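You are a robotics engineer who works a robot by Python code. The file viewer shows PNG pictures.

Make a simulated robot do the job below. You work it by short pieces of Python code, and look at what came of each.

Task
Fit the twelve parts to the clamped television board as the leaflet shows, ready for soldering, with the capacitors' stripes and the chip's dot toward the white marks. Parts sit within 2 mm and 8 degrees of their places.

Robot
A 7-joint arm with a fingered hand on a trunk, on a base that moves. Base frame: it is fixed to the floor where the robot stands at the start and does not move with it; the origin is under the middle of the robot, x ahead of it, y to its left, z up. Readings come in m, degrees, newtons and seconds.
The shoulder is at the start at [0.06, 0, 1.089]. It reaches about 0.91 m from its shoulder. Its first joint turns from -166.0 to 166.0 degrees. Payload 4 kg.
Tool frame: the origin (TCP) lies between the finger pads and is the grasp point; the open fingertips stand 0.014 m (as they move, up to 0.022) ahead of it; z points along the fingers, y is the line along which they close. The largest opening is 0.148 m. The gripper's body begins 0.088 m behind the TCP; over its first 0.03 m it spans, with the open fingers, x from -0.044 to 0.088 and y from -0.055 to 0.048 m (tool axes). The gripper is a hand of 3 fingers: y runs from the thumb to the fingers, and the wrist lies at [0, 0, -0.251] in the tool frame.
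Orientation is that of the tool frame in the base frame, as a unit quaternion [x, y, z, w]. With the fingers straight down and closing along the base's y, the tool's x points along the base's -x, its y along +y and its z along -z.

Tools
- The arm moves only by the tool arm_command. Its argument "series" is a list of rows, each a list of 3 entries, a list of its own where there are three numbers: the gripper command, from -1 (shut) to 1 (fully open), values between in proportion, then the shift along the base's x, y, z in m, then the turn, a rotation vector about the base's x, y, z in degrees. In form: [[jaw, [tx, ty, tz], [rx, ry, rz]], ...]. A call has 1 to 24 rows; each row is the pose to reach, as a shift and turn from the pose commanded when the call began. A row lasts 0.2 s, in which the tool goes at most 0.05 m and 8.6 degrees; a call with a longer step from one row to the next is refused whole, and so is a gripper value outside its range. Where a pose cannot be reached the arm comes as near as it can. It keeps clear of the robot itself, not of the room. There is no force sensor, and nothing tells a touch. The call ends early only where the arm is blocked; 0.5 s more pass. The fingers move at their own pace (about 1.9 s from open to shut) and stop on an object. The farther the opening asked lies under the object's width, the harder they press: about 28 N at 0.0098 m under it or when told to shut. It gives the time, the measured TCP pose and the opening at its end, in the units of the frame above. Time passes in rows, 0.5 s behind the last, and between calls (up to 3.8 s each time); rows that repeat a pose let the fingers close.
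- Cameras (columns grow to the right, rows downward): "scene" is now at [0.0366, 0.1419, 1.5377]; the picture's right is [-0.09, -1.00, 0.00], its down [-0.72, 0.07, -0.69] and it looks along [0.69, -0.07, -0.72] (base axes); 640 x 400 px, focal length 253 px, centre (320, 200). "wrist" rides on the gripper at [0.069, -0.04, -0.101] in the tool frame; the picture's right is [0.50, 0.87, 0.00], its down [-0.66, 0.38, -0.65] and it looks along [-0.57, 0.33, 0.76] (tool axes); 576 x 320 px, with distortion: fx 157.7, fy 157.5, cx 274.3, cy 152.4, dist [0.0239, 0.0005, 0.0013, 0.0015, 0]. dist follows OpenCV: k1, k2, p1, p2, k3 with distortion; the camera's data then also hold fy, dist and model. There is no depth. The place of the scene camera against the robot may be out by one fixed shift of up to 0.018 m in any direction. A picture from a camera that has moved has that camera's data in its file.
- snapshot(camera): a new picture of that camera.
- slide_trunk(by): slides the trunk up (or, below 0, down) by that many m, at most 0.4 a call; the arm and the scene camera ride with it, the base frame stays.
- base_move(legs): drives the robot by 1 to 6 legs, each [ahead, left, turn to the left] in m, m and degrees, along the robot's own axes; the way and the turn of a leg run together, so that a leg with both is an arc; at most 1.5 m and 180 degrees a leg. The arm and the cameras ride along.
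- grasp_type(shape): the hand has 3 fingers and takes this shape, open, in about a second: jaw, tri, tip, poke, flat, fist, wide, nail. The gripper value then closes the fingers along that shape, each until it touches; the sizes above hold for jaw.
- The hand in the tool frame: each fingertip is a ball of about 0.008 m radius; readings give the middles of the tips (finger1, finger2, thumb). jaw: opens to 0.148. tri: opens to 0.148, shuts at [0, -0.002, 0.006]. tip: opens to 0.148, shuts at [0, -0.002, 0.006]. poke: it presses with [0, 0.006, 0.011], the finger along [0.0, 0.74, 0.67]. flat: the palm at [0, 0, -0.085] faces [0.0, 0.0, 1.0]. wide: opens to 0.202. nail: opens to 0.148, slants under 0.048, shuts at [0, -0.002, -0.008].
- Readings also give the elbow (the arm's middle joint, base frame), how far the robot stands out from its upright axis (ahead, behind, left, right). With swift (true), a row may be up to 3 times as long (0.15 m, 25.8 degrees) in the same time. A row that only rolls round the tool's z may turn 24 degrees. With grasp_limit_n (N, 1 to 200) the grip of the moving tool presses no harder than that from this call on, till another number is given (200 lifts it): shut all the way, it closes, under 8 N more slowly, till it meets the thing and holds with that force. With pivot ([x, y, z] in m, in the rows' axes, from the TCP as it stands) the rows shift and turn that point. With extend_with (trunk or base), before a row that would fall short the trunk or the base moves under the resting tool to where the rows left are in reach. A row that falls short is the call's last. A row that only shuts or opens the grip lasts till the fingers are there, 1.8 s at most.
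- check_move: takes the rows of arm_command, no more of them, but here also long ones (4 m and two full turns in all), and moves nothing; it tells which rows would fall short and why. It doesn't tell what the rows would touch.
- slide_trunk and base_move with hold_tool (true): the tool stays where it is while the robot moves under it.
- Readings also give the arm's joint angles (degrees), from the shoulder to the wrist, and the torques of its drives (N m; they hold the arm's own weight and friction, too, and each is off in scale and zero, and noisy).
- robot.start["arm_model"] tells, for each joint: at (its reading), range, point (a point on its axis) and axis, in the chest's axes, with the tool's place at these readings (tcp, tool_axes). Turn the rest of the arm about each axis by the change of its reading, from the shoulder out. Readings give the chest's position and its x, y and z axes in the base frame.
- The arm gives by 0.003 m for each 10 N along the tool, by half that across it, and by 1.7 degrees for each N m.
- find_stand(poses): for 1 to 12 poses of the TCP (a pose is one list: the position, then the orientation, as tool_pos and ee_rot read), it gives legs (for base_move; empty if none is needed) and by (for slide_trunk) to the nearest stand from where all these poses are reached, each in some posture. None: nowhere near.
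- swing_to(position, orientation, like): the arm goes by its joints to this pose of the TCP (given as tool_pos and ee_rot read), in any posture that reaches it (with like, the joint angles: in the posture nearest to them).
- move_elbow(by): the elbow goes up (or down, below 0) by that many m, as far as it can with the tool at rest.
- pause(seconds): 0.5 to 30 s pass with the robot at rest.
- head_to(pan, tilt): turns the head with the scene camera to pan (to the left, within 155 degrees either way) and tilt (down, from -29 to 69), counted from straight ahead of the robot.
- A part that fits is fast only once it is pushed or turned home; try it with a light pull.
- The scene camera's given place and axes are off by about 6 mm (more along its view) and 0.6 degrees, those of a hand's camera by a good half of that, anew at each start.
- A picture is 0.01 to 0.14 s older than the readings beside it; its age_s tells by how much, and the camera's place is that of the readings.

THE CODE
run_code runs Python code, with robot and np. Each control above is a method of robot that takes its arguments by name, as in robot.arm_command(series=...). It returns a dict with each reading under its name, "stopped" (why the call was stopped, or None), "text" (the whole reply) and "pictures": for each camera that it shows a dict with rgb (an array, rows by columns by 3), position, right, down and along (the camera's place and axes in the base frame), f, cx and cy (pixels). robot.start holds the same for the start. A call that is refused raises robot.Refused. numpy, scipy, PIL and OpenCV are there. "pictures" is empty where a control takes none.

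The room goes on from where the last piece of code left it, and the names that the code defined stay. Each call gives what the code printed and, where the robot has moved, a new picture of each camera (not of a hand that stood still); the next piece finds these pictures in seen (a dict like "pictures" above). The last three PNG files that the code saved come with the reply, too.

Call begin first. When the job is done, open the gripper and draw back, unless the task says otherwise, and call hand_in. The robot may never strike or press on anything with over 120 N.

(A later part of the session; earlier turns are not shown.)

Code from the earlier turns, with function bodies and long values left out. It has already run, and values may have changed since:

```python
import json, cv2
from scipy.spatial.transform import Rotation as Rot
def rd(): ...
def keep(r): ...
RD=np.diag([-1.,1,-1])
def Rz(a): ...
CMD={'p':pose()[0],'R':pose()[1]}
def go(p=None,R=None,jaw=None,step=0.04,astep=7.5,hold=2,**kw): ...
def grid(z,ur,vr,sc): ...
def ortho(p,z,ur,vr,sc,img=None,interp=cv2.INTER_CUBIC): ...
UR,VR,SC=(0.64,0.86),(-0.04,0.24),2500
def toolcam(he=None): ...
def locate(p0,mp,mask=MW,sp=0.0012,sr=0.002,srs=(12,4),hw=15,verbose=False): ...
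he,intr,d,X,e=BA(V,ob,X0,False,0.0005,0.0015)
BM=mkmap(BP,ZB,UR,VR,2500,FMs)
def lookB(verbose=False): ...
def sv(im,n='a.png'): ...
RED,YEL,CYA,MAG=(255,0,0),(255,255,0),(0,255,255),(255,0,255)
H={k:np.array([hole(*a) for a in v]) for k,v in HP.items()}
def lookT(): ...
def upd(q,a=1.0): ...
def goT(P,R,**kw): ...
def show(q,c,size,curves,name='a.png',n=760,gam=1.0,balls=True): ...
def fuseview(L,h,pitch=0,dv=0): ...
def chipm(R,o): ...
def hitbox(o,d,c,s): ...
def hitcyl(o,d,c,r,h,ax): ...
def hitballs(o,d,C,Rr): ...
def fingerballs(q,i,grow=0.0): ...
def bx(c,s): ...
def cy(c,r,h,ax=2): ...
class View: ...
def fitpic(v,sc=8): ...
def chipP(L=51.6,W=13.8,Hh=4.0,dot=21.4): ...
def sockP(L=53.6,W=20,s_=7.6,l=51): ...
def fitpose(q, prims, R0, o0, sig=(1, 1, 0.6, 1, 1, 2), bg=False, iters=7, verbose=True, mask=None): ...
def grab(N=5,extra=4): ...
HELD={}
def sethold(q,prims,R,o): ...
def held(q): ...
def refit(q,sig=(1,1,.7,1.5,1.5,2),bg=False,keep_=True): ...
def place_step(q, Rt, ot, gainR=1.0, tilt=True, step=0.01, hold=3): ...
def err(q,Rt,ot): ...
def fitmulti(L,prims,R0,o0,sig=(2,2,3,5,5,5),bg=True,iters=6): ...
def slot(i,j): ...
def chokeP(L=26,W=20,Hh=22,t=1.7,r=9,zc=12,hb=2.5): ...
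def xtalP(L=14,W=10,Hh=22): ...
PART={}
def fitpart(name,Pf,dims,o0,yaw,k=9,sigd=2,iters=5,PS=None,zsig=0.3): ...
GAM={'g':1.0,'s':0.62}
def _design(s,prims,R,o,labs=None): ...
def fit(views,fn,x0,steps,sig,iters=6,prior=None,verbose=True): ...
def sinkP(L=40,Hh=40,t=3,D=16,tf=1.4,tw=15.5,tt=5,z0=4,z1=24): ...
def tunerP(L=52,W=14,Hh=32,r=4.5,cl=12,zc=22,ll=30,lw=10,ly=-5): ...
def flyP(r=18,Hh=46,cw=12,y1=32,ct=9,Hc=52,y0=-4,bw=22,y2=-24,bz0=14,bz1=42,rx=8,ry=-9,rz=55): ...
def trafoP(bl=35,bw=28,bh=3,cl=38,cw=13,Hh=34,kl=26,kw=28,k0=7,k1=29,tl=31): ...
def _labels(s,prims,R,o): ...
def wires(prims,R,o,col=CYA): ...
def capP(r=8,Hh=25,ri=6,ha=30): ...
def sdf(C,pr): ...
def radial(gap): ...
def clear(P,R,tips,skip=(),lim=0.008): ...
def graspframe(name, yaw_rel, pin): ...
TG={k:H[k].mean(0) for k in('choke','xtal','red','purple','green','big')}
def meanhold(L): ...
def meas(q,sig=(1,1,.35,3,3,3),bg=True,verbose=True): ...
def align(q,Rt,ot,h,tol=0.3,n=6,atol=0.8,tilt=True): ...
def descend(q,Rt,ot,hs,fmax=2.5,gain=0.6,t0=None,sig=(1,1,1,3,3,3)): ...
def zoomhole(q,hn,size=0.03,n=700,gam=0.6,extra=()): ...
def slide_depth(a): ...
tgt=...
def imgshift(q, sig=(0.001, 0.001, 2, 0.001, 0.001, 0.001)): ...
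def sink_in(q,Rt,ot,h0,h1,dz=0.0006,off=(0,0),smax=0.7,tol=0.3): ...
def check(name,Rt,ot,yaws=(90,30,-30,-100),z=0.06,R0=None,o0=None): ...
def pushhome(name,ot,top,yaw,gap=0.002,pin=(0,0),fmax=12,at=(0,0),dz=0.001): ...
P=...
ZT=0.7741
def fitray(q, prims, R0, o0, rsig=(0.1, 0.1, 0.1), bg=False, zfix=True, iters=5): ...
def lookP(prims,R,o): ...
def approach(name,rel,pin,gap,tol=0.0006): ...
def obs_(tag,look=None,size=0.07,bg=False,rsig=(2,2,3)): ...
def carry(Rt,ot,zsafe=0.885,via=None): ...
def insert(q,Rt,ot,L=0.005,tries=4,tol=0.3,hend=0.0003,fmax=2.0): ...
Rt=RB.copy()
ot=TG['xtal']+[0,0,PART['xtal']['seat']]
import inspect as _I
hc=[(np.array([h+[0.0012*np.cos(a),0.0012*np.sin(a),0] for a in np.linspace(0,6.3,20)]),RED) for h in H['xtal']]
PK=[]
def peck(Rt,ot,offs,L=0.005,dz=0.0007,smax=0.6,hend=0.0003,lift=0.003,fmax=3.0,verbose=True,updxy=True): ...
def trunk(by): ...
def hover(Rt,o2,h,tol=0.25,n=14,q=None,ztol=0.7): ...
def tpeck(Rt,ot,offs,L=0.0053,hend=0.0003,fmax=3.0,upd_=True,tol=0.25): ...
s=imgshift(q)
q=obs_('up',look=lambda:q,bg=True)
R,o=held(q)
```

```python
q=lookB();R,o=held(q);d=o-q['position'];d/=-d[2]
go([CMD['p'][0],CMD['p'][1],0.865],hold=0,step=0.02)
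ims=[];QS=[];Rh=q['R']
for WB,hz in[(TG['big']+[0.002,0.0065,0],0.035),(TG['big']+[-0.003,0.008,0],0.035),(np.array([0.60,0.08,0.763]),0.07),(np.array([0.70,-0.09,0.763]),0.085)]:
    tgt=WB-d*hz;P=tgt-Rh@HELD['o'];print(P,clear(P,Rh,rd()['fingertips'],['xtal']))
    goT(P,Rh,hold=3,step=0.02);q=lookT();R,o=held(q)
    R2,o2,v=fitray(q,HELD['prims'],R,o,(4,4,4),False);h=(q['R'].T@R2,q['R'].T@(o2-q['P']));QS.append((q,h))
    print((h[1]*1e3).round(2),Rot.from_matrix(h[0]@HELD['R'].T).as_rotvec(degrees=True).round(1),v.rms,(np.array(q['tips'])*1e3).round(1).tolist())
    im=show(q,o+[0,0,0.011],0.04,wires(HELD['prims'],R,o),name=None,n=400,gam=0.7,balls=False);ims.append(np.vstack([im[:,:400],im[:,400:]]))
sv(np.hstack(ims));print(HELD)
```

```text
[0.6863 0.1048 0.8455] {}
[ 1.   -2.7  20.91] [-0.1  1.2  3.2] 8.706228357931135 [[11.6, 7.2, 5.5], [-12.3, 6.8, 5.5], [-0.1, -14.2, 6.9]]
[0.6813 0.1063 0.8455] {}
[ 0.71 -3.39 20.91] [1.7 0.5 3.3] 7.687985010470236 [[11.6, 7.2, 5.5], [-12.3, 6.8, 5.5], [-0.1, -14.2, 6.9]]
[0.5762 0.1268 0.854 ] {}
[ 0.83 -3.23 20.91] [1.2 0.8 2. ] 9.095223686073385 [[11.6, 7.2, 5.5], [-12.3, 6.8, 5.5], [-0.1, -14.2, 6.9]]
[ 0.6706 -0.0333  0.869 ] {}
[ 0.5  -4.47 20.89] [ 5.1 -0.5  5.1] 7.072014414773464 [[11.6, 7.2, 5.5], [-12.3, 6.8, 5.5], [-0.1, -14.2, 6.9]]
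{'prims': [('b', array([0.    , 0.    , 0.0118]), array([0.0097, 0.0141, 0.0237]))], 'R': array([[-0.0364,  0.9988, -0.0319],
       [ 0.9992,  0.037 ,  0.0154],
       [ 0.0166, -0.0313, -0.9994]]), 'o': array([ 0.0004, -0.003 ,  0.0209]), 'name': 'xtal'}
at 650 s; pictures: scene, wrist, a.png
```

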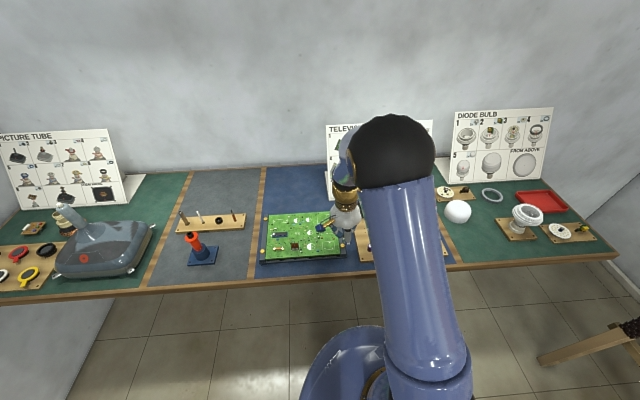

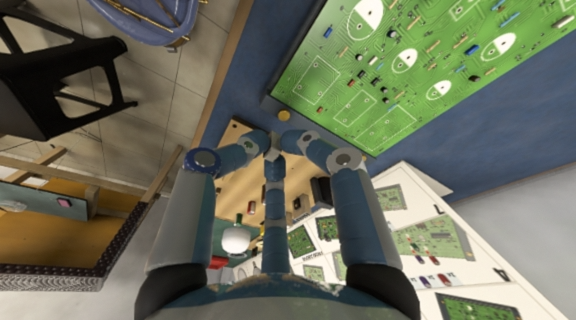

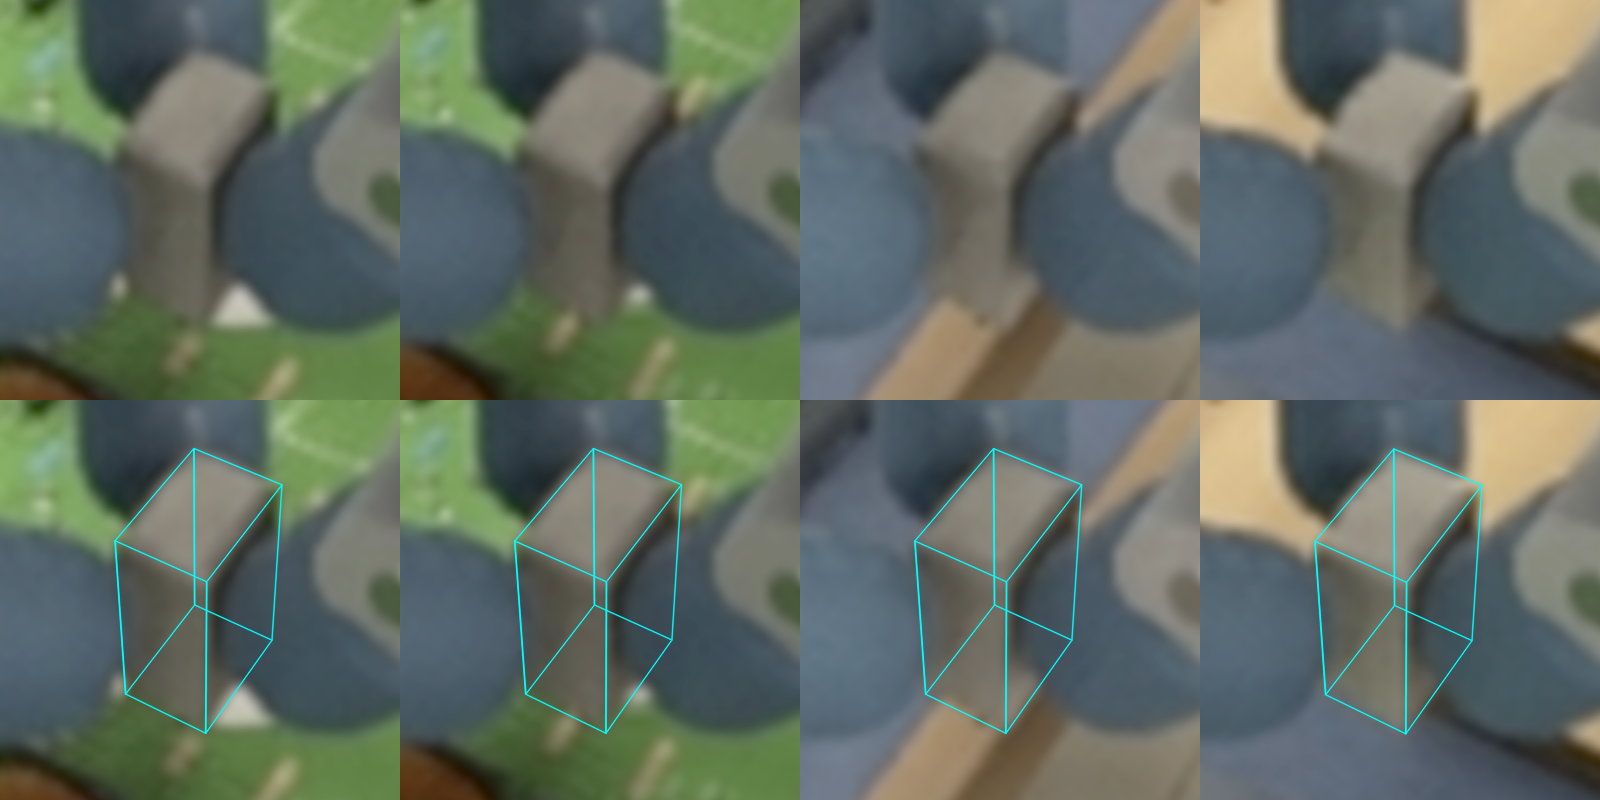

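```python
ims=[];QS2=[]
def pinlines(R,o,pins,z0=0,z1=-0.0062): return [(np.array([o+R@np.r_[p,z0],o+R@np.r_[p,z1]]),RED) for p in pins]
go([CMD['p'][0],CMD['p'][1],0.885],hold=0,step=0.02)
for WB,hz in[(np.array([0.71,-0.20,ZT]),0.09),(np.array([0.71,-0.24,ZT]),0.09),(np.array([0.795,-0.24,ZT]),0.09)]:
    tgt=WB-d*hz;P=tgt-Rh@HELD['o'];print(P,clear(P,Rh,rd()['fingertips'],['xtal']))
    goT(P,Rh,hold=3,step=0.03);q=lookT();R,o=held(q)
    R2,o2,v=fitray(q,HELD['prims'],R,o,(4,4,4),False);h=(q['R'].T@R2,q['R'].T@(o2-q['P']));QS2.append((q,h))
    print((h[1]*1e3).round(2),Rot.from_matrix(h[0]@HELD['R'].T).as_rotvec(degrees=True).round(1),v.rms,(np.array(q['tips'])*1e3).round(1).tolist())
    im=show(q,o+[0,0,0.004],0.025,wires(HELD['prims'],R,o)+pinlines(R,o,[(0,.004),(0,-.004)]),name=None,n=500,gam=0.8,balls=False);ims.append(np.vstack([im[:,:500],im[:,500:]]))
sv(np.hstack(ims))
```

```text
[ 0.6787 -0.14    0.8851] {}
[ 0.26 -3.33 20.92] [ 1.7 -0.6  5.2] 8.009606882223826 [[11.6, 7.2, 5.5], [-12.3, 6.8, 5.5], [-0.1, -14.2, 6.9]]
[ 0.6787 -0.18    0.8851] {}
[ 0.17 -3.05 20.93] [ 0.3 -0.9  2.6] 8.182838934484995 [[11.6, 7.2, 5.5], [-12.3, 6.8, 5.5], [-0.1, -14.2, 6.9]]
[ 0.7637 -0.18    0.8851] {}
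[ 0.32 -2.93 20.93] [ 0.  -0.7  2.9] 7.9133593980476915 [[11.6, 7.2, 5.5], [-12.3, 6.8, 5.5], [-0.1, -14.2, 6.9]]
at 655 s; pictures: scene, wrist, a.png
```

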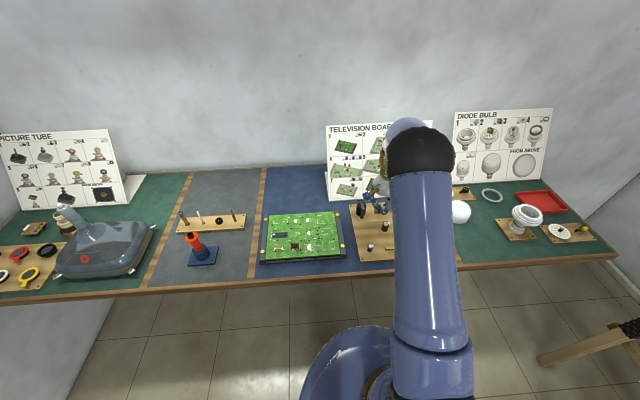

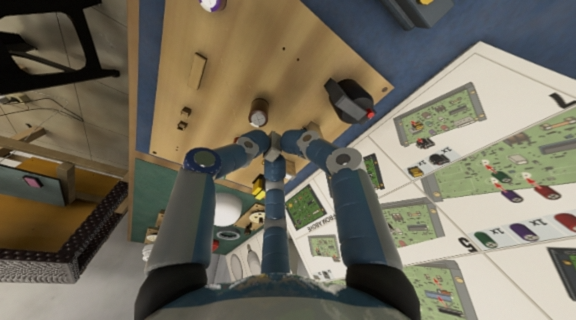

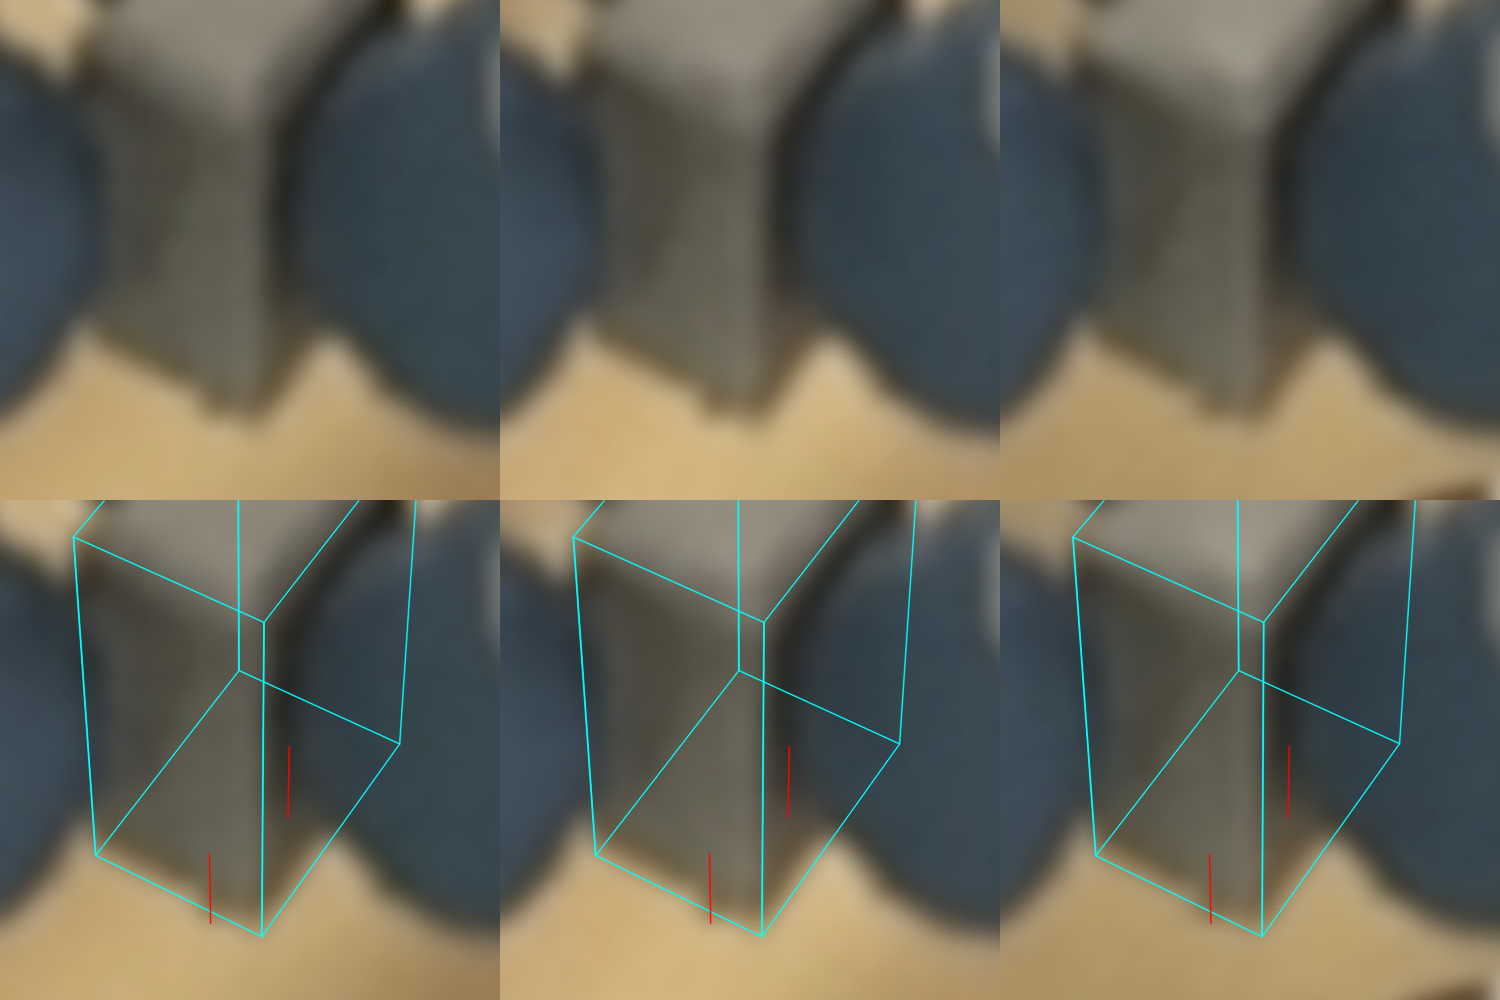

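```python
ALL=[a[0] for a in QS+QS2]
def xprims(a,b,h,L=6.2): return [('b',np.array([0,0,h/2])*1e-3,np.array([a,b,h])*1e-3),('c',np.array([0,4,-L/2])*1e-3,0.0005,L*1e-3,2)]
def fnj(x,i,LL=ALL):
    q=LL[i];Rh=Rot.from_rotvec(x[2:5],degrees=True).as_matrix()@HELD['R'];oh=HELD['o']+np.r_[x[:2],0]*1e-3
    return xprims(9.7+x[5],14.1+x[6],23.7+x[7],6.2+x[8]),q['R']@Rh,q['P']+q['R']@oh
for sig in([2,2,5,5,8,.01,.01,.01,.01],[2,2,5,5,8,.7,.7,.01,.7],[2,2,5,5,8,.7,.7,.7,.7]):
    x=np.zeros(9)
    for k in range(2):
        vs=[View(q,*fnj(x,i)) for i,q in enumerate(ALL)]
        x,sd=fit(vs,fnj,x,[.25,.25,.8,.8,.8,.25,.25,.25,.4],sig,5,prior=np.zeros(9),verbose=k==1)
print(GAM)
def resim(v):
    a=v.img.copy();b=np.zeros_like(a);b[v.ok]=v.pred;c=np.full_like(a,128);c[v.ok]=128+3*(v.img[v.ok]-v.pred)
    return cv2.resize(np.clip(np.vstack([a*1.5,b*1.5,c]),0,255).astype(np.uint8),(220,3*300),interpolation=cv2.INTER_NEAREST)
sv(np.hstack([resim(v) for v in vs]))
```

```text
fit [-0.18 -0.13  0.96 -1.12  4.37 -0.01 -0.   -0.   -0.  ] sd [0.1  0.09 0.29 0.29 0.47 0.01 0.01 0.01 0.01] rms 8.06 it 4
fit [-0.19 -0.42  2.47 -0.88  2.75 -0.89 -0.21 -0.   -0.15] sd [0.11 0.07 0.25 0.31 0.6  0.08 0.1  0.01 0.64] rms 7.38 it 4
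fit [-0.32 -0.28  2.33 -0.7   1.91 -0.94 -0.09 -0.25  0.33] sd [0.14 0.09 0.44 0.58 0.59 0.1  0.19 0.32 0.65] rms 7.48 it 4
{'g': 1.7, 's': 0.58}
at 655 s; pictures: a.png
```

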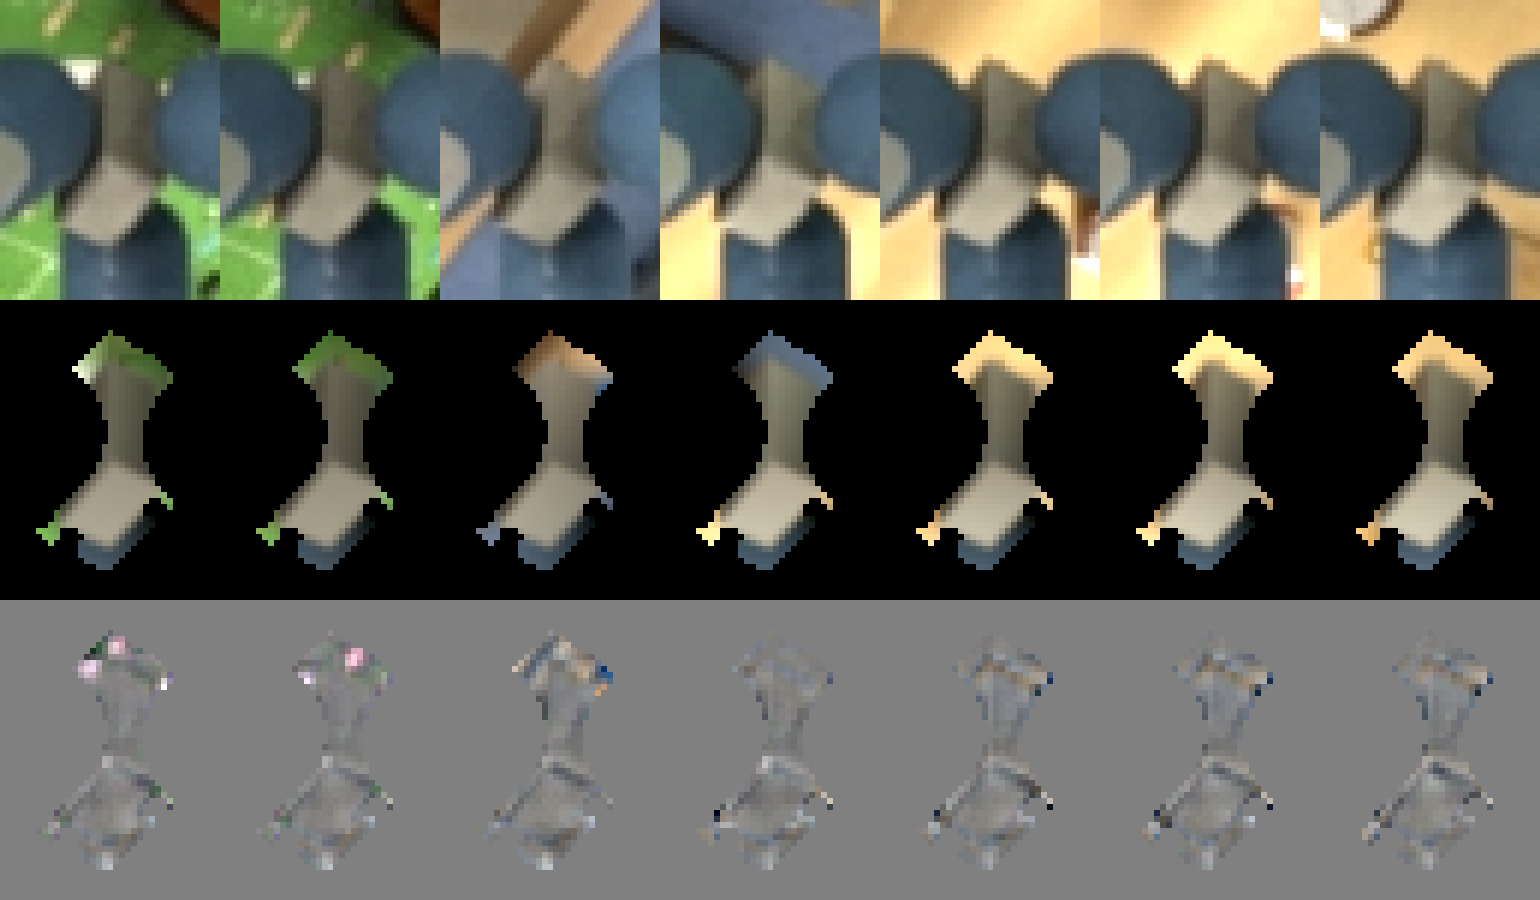

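```python
xx=np.array([-0.25,-0.35,2.4,-0.8,2.4,-0.9,-0.15,-0.1,0])
HELD['R']=Rot.from_rotvec(xx[2:5],degrees=True).as_matrix()@HELD['R'];HELD['o']=HELD['o']+np.r_[xx[:2],0]*1e-3
HELD['prims']=xprims(8.8,13.95,23.6)[:1];PART['xtal']['prims']=HELD['prims'];print(HELD)
Rh=Rt@HELD['R'].T;P=ot-Rh@HELD['o']
goT([P[0],P[1],0.885],Rh,hold=3,step=0.03);upd(lookB())
goT(P+[0,0,0.02],Rh,hold=3,step=0.02);q=lookB();upd(q);err(q,Rt,ot);ims=[];q=obs_('h20',look=lambda:q,bg=True);print(imgshift(q))
q=hover(Rt,ot,0.009,q=q,tol=0.6,ztol=1.0);q=obs_('h9',look=lambda:q,bg=True);print(imgshift(q))
q=tpeck(Rt,ot,[(0,0)],upd_=False)
```

```text
{'prims': [('b', array([0.    , 0.    , 0.0118]), array([0.0088, 0.0139, 0.0236]))], 'R': array([[-0.0788,  0.9967, -0.0194],
       [ 0.9952,  0.0797,  0.0562],
       [ 0.0576, -0.0149, -0.9982]]), 'o': array([ 0.0001, -0.0034,  0.0209]), 'name': 'xtal'}
  part err mm [ 0.49 -0.85 22.01] deg [-0.12 -0.27  0.  ] tq -17.89 tips [[11.6, 7.2, 5.5], [-12.3, 6.8, 5.5], [-0.1, -14.2, 6.9]] t 659.2
h20 t 659.2 gap 0.0135 [[11.6, 7.2, 5.5], [-12.3, 6.8, 5.5], [-0.1, -14.2, 6.9]] | in hand [ 0.03 -3.06 20.95] turn [-1.  -0.4 -1.3] rms 6.0
[-0.064  -0.0367]
 hover [-0.2   0.58  8.04] [-0.   0.3 -0. ] moves 2 h9 t 661.4 gap 0.0135 [[11.6, 7.2, 5.5], [-12.3, 6.8, 5.5], [-0.1, -14.2, 6.9]] | in hand [ 0.19 -3.34 20.92] turn [-0.3  0.4 -1.1] rms 6.4
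[-0.0137 -0.0175]
 hover [-0.23 -0.03  6.53] [-0.   0.3 -0. ] moves 5 off (0, 0) (-0.16 0.11 5.00 s0.50 q0.7) (-0.13 0.03 3.60 s1.54 q0.7) part h 5.31
at 666 s; pictures: scene, wrist
```

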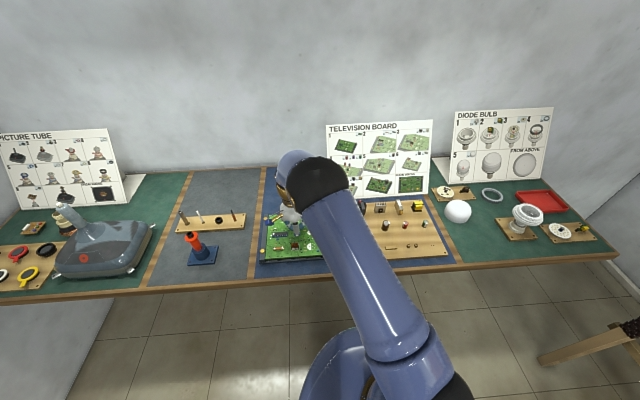

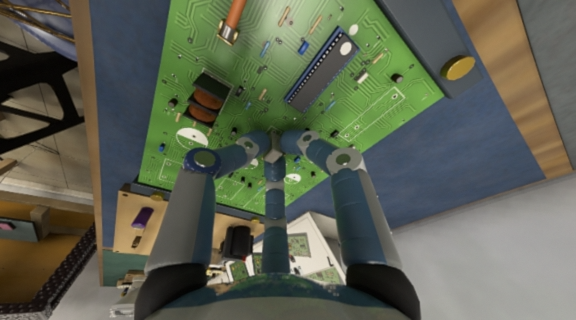

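```python
R,o=held(q);o=o+[0,0,q['slip'][0]*1e-3];qs=q
show(q,o+[0,0,-0.002],0.025,wires(HELD['prims'],R,o)+pinlines(R,o,[(0,.004),(0,-.004)])+hc,gam=0.6,balls=False)
trunk(0.003);q=lookB();print(imgshift(q));err(q,Rt,ot)
R,o=held(q);o=o+[0,0,imgshift(q)[0]*1e-3]
im=show(q,o+[0,0,-0.004],0.025,wires(HELD['prims'],R,o)+pinlines(R,o,[(0,.004),(0,-.004)])+hc,name='b.png',gam=0.6,balls=False)
```

```text
[0.5202 0.0216]
  part err mm [-0.32 -0.    4.61] deg [-0.08  0.27  0.01] tq -19.32 tips [[11.6, 7.2, 5.5], [-12.3, 6.8, 5.5], [-0.1, -14.7, 6.2]] t 666.5
at 667 s; pictures: scene, wrist, a.png, b.png
```

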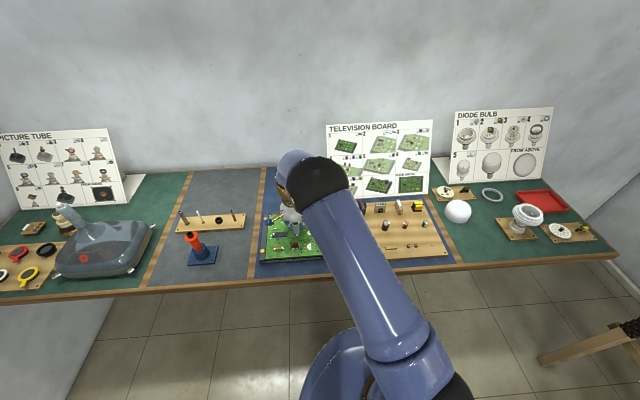

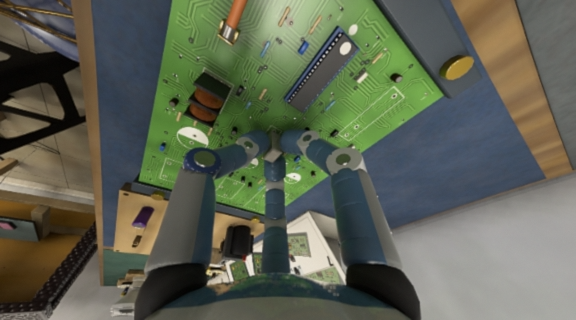

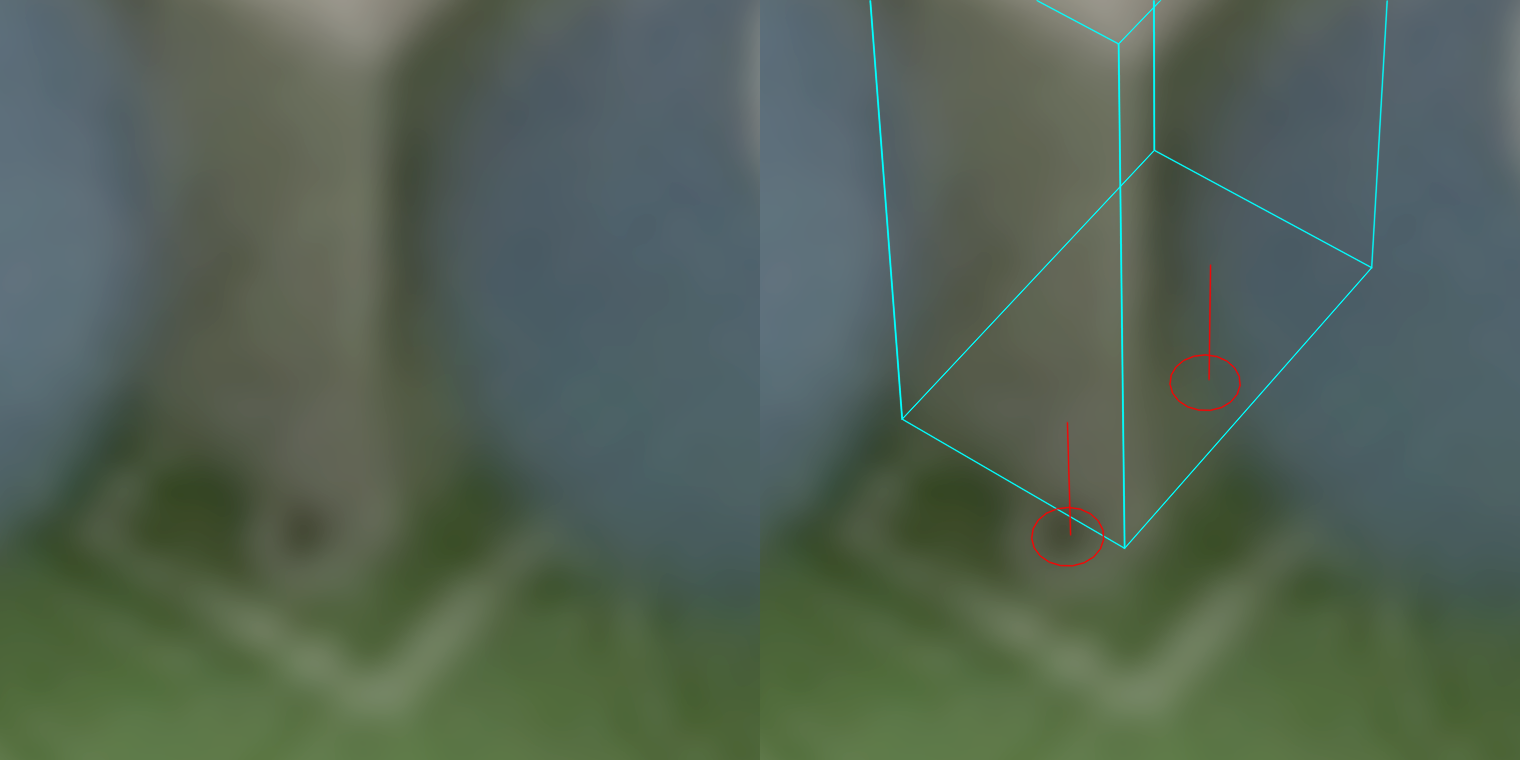

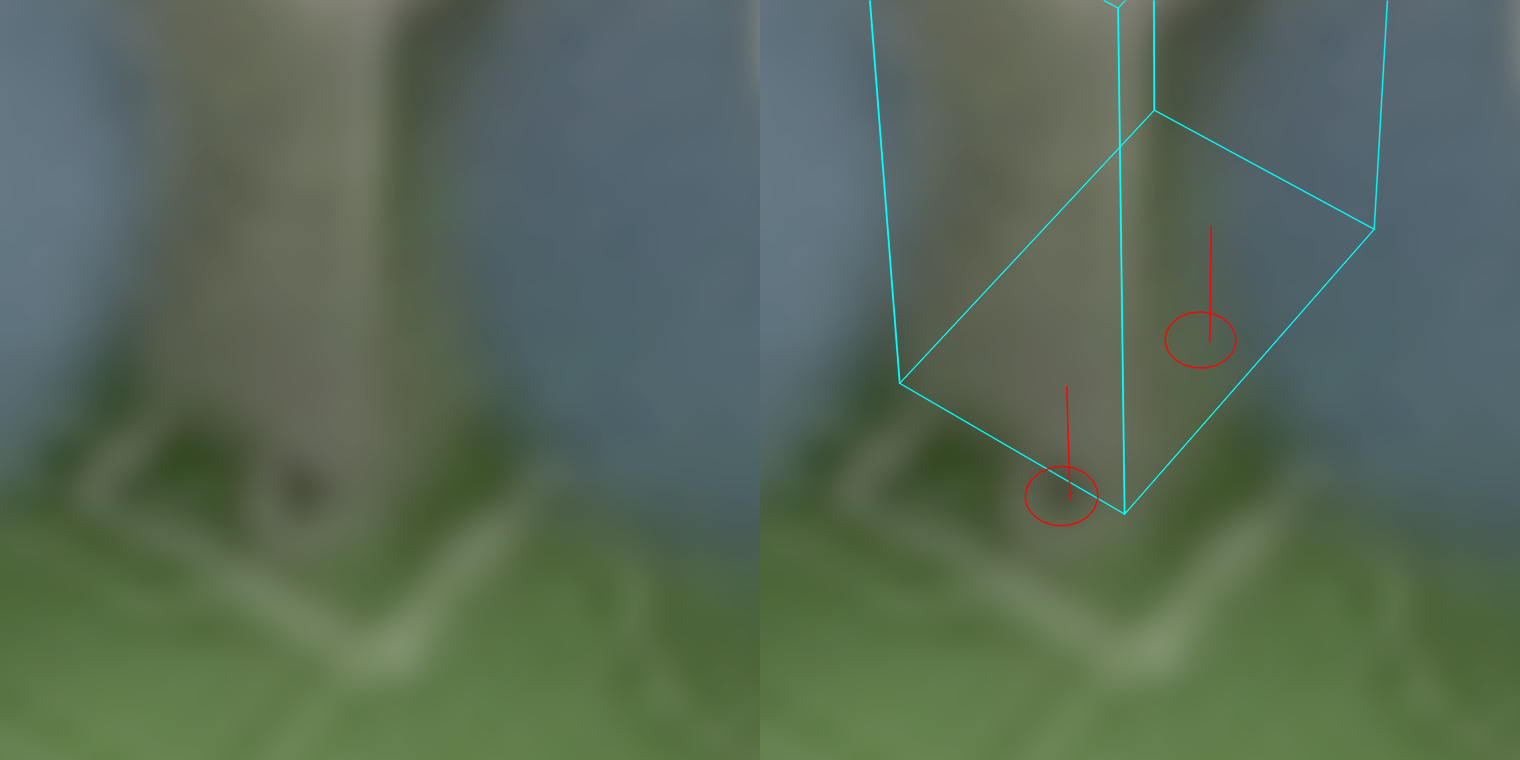

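```python
def zto(Rt,ot,h,q,n=3,tol=0.0003):
    for k in range(n):
        dz=h-(held(q)[1]-ot)[2]
        if abs(dz)<tol: break
        trunk(round(dz,4));q=lookB()
    return q
def tpeck(Rt,ot,offs,L=0.0053,hend=0.0003,fmax=3.0,tol=0.25,over=0.0011):
    for off in offs:
        o2=ot+np.r_[np.array(off)*1e-3,0]
        q=lookB();R,o=held(q)
        if (o-ot)[2]<L+0.001: q=zto(Rt,ot,L+0.002,q,tol=0.0008)
        s=imgshift(q);HELD['o'][2]-=s[0]*1e-3
        q=hover(Rt,o2,L+0.0013,q=q,tol=tol);s0=imgshift(q);t0=q['tq'][1];log=[];R,o=held(q);e=(o-ot)*1e3
        for k in range(9):
            by=-float(np.clip(e[2]*1e-3-(L-over) if e[2]*1e-3>L-over+0.0003 else min(0.0015,e[2]*1e-3-hend),0.0005,0.002))
            trunk(round(by,4));q=lookB();R,o=held(q);s_=imgshift(q)-s0;e=(o-ot)*1e3
            log.append('(%.2f %.2f %.2f s%.2f q%.1f)'%(*e,s_[0],q['tq'][1]-t0))
            if s_[0]>0.7 or q['tq'][1]-t0>fmax or e[2]<hend*1e3+0.3: break
        hp=e[2]+s_[0]+s0[0];print('off',off,'slipped',s.round(2),' '.join(log),'part h %.2f'%hp);q['hp']=hp;q['slip']=s_+s0;PK.append((off,log,hp))
        if hp<L*1e3-1.8: print('IN');break
    return q
q=tpeck(Rt,ot,[(0.4,-0.7),(-0.4,0.7)]);print(HELD['o'])
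```

```text
hover [-0.04 -0.    6.43] [-0.   0.3 -0. ] moves 13 off (0.4, -0.7) slipped [0.86 0.08] (0.38 -0.62 4.98 s0.61 q0.7) (0.42 -0.52 4.91 s0.72 q1.4) part h 6.00
 hover [-0.24 -0.2   6.87] [-0.1  0.3 -0. ] moves 7 off (-0.4, 0.7) slipped [ 0.32 -0.23] (-0.58 0.57 5.23 s0.45 q1.1) (-0.60 0.62 4.93 s0.72 q1.4) part h 5.57
[ 0.0001 -0.0034  0.0197]
at 686 s; pictures: scene, wrist
```

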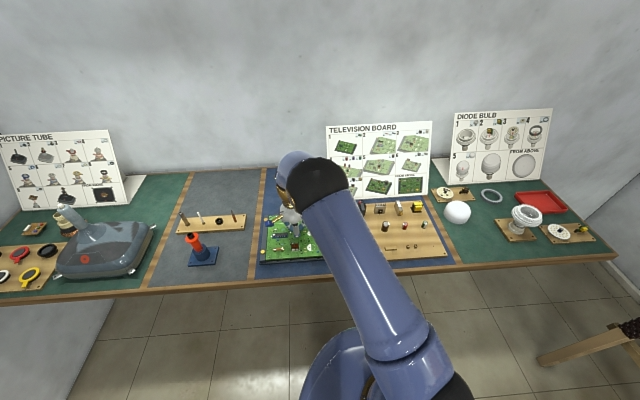

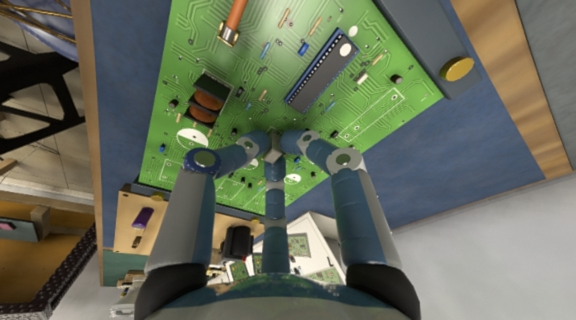

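```python
go(CMD['p']+[0,0,0.009],step=0.003,hold=0);go([CMD['p'][0],CMD['p'][1],0.885],hold=0,step=0.02)
oT=PART['xtal']['tray'][1];ims=[];QT=[]
goT([0.70,-0.30,0.885],Rz(-90)@RD,hold=0,step=0.04)
for du,dv,yaw in[(0.015,-0.03,-90),(0.03,0.01,-150),(-0.02,-0.02,-30)]:
    P=np.array([oT[0]+du,oT[1]+dv,0.838]);print(clear(P,Rz(yaw)@RD,rd()['fingertips'],['xtal']))
    goT(P,Rz(yaw)@RD,hold=3,step=0.03);q=lookT();QT.append(q)
    im=ortho(q,ZT,(oT[0]-0.015,oT[0]+0.015),(oT[1]-0.015,oT[1]+0.015),15000);ims.append(im)
sv(np.hstack(ims))
```

```text
{}
{}
{}
at 699 s; pictures: scene, wrist, a.png
```

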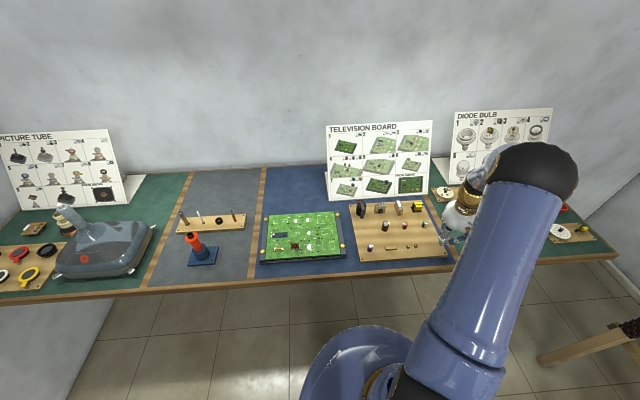

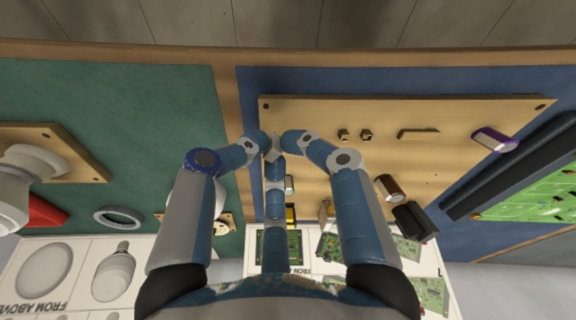

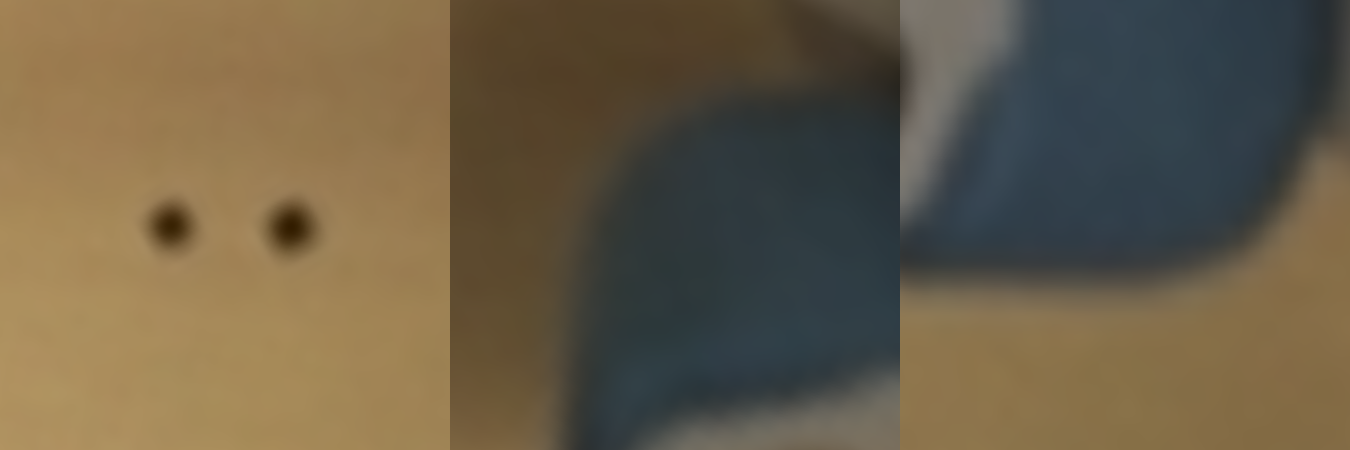

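```python
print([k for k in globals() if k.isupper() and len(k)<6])
print(BM['rgb'].shape,BM['sc'],BM['ur'],BM['vr'])
ims=[]
for k in ['choke','xtal','red','purple','green','big','sink','tuner','fly','trafo']:
    row=[]
    for h in H[k][:2]:
        c=((VR[1]-h[1])*2500,(UR[1]-h[0])*2500)
        M=np.array([[1/6,0,c[0]-80/6],[0,1/6,c[1]-80/6]])
        row.append(cv2.warpAffine(BM['rgb'].astype(np.uint8),M,(160,160),flags=cv2.INTER_CUBIC|cv2.WARP_INVERSE_MAP))
    ims.append(np.vstack(row))
sv(np.hstack(ims))
```

```text
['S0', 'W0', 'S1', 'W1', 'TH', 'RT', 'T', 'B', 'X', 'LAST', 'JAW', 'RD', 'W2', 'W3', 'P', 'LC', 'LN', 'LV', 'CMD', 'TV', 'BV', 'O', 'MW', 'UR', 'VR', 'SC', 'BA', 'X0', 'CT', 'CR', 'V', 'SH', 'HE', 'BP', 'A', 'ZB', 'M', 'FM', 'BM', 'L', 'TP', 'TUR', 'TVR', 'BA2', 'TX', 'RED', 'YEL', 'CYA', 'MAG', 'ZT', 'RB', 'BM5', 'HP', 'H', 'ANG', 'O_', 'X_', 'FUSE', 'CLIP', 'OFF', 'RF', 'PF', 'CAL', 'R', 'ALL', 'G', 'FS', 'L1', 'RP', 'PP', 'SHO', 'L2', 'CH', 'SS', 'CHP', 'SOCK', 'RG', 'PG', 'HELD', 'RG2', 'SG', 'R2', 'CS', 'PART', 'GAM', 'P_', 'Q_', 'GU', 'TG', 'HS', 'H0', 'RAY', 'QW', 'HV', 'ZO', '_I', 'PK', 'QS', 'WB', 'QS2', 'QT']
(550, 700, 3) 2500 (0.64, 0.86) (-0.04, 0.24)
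at 699 s; pictures: a.png
```

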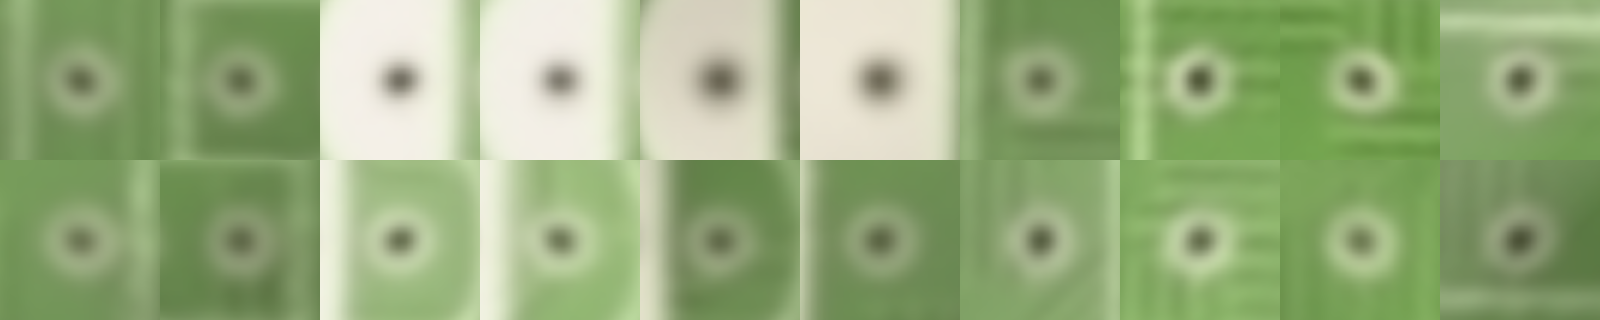

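```python
go([CMD['p'][0],CMD['p'][1],0.875],hold=0,step=0.02)
def woodlook(specs,z=0.87):
    out=[]
    for WB,yaw in specs:
        Rh=Rz(yaw)@RD;dd=Rh@(HELD['o']-toolcam()['position']);dd/=-dd[2];o_=np.r_[WB,ZT]-dd*(z-HELD['o'][2]-ZT);P=o_-Rh@HELD['o']
        c=clear(P,Rh,rd()['fingertips'],[HELD['name']])
        if c: print('skip',c);continue
        goT(P,Rh,hold=3,step=0.03);out.append(lookT())
    return out
QW_=woodlook([((0.71,-0.31),-30),((0.71,-0.24),-60),((0.71,-0.17),-90),((0.715,-0.24),-120)])
def jointfit(LL,primf,sig,nd=0,bg=False):
    def fn(x,i):
        q=LL[i];Rh=Rot.from_rotvec(x[2:5],degrees=True).as_matrix()@HELD['R'];oh=HELD['o']+np.r_[x[:2],0]*1e-3
        return primf(x[5:]),q['R']@Rh,q['P']+q['R']@oh
    x=np.zeros(5+nd)
    for k in range(2):
        vs=[View(q,*fn(x,i),bg=bg) for i,q in enumerate(LL)]
        x,sd=fit(vs,fn,x,[.25,.25,.8,.8,.8]+[.25]*nd,sig,5,prior=np.zeros(5+nd),verbose=k==1)
    return x,vs,fn
print([imgshift(q).round(2) for q in QW_])
x,vs,fn=jointfit(QW_,lambda d:xprims(8.8,13.95,23.6),[2,2,5,5,8])
ims=[]
for i,q in enumerate(QW_):
    pr,R,o=fn(x,i);im=show(q,o+[0,0,0.010],0.032,wires(HELD['prims'],R,o)+pinlines(R,o,[(0,.004),(0,-.004)]),name=None,n=400,gam=0.8,balls=False);ims.append(np.vstack([im[:,:400],im[:,400:]]))
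sv(np.hstack(ims));print(rd()['fingertips'],HELD)
```

```text
[array([-0.25,  0.03]), array([-0.01, -0.11]), array([ 0.01, -0.01]), array([-0.19, -0.04])]
fit [-0.13 -0.04  0.06 -0.93  3.57] sd [0.14 0.14 0.45 0.44 0.76] rms 7.62 it 4
[[0.0116, 0.0072, 0.0055], [-0.0123, 0.0068, 0.0055], [0.0, -0.0139, 0.0061]] {'prims': [('b', array([0.    , 0.    , 0.0118]), array([0.0088, 0.0139, 0.0236]))], 'R': array([[-0.0788,  0.9967, -0.0194],
       [ 0.9952,  0.0797,  0.0562],
       [ 0.0576, -0.0149, -0.9982]]), 'o': array([ 0.0001, -0.0034,  0.0197]), 'name': 'xtal'}
at 706 s; pictures: scene, wrist, a.png
```

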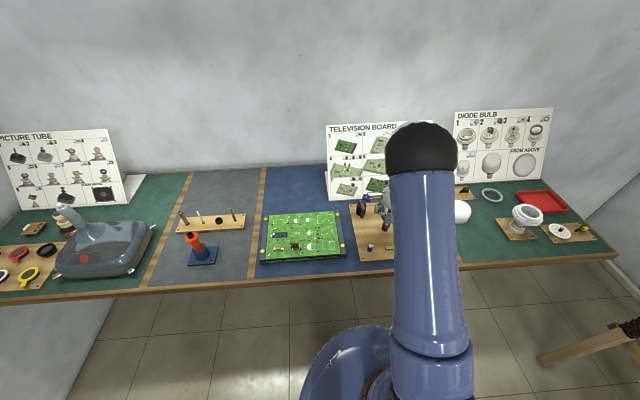

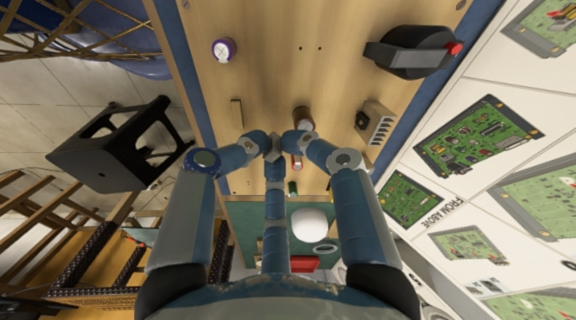

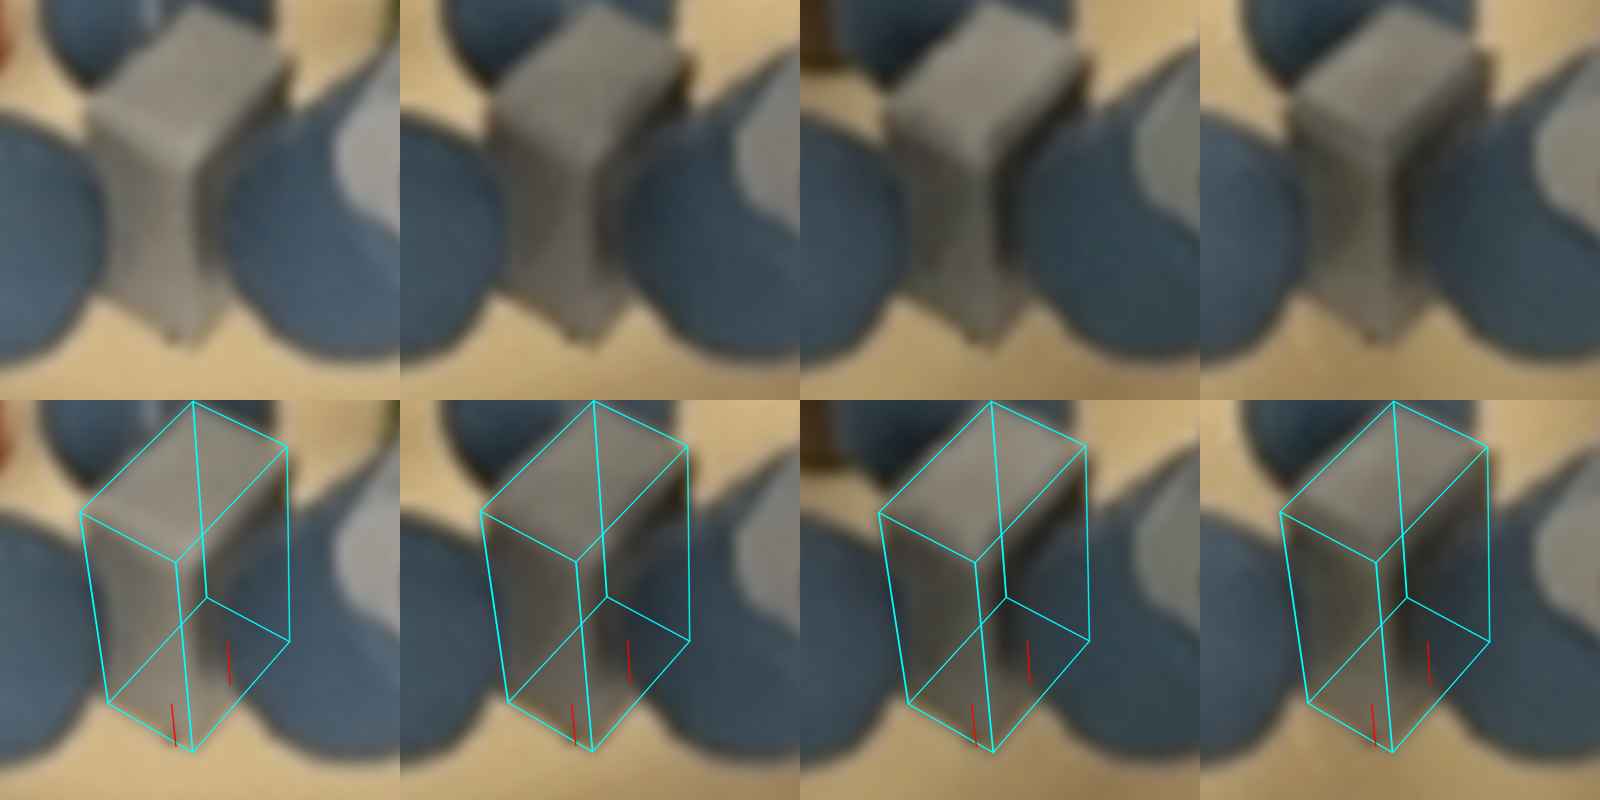

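```python
def adopt(x):
    HELD['R']=Rot.from_rotvec(x[2:5],degrees=True).as_matrix()@HELD['R'];HELD['o']=HELD['o']+np.r_[x[:2],0]*1e-3
adopt(x)
def toboard(Rt,ot,h=0.012,z=0.885):
    if CMD['p'][2]<z-0.001: go([CMD['p'][0],CMD['p'][1],z],hold=0,step=0.02)
    Rh=Rt@HELD['R'].T;P=ot-Rh@HELD['o']
    goT([P[0],P[1],z],Rh,hold=2,step=0.04);upd(lookB())
    goT(P+[0,0,h],Rh,hold=3,step=0.02);q=lookB();upd(q);err(q,Rt,ot);return q
q=toboard(Rt,ot);ims=[];q=obs_('h12',look=lambda:q,bg=True,rsig=(3,3,8));print(imgshift(q))
q=tpeck(Rt,ot,[(-0.25,-0.15)]);q=obs_('after',look=lambda:q,bg=True,rsig=(3,3,8))
```

```text
part err mm [ 0.37  2.97 12.88] deg [-0.28 -0.15 -0.03] tq -18.9 tips [[11.6, 7.2, 5.5], [-12.3, 6.8, 5.5], [0.0, -13.9, 6.1]] t 710.2
h12 t 710.2 gap 0.0135 [[11.6, 7.2, 5.5], [-12.3, 6.8, 5.5], [0.0, -13.9, 6.1]] | in hand [ 0.08 -3.09 19.76] turn [-0.7  1.3 -1.5] rms 6.4
[0.3844 0.1246]
 hover [-0.1   0.07  6.47] [ 0.2  0.4 -0. ] moves 4 off (-0.25, -0.15) slipped [0.4 0.1] (-0.16 -0.10 5.29 s1.15 q1.6) part h 6.42
after t 714.1 gap 0.0139 [[11.2, 7.1, 4.7], [-12.3, 6.8, 5.5], [0.1, -14.0, 5.8]] | in hand [-0.86 -2.04 19.41] turn [-2.  -0.  -3.3] rms 5.9
at 714 s; pictures: scene, wrist
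```

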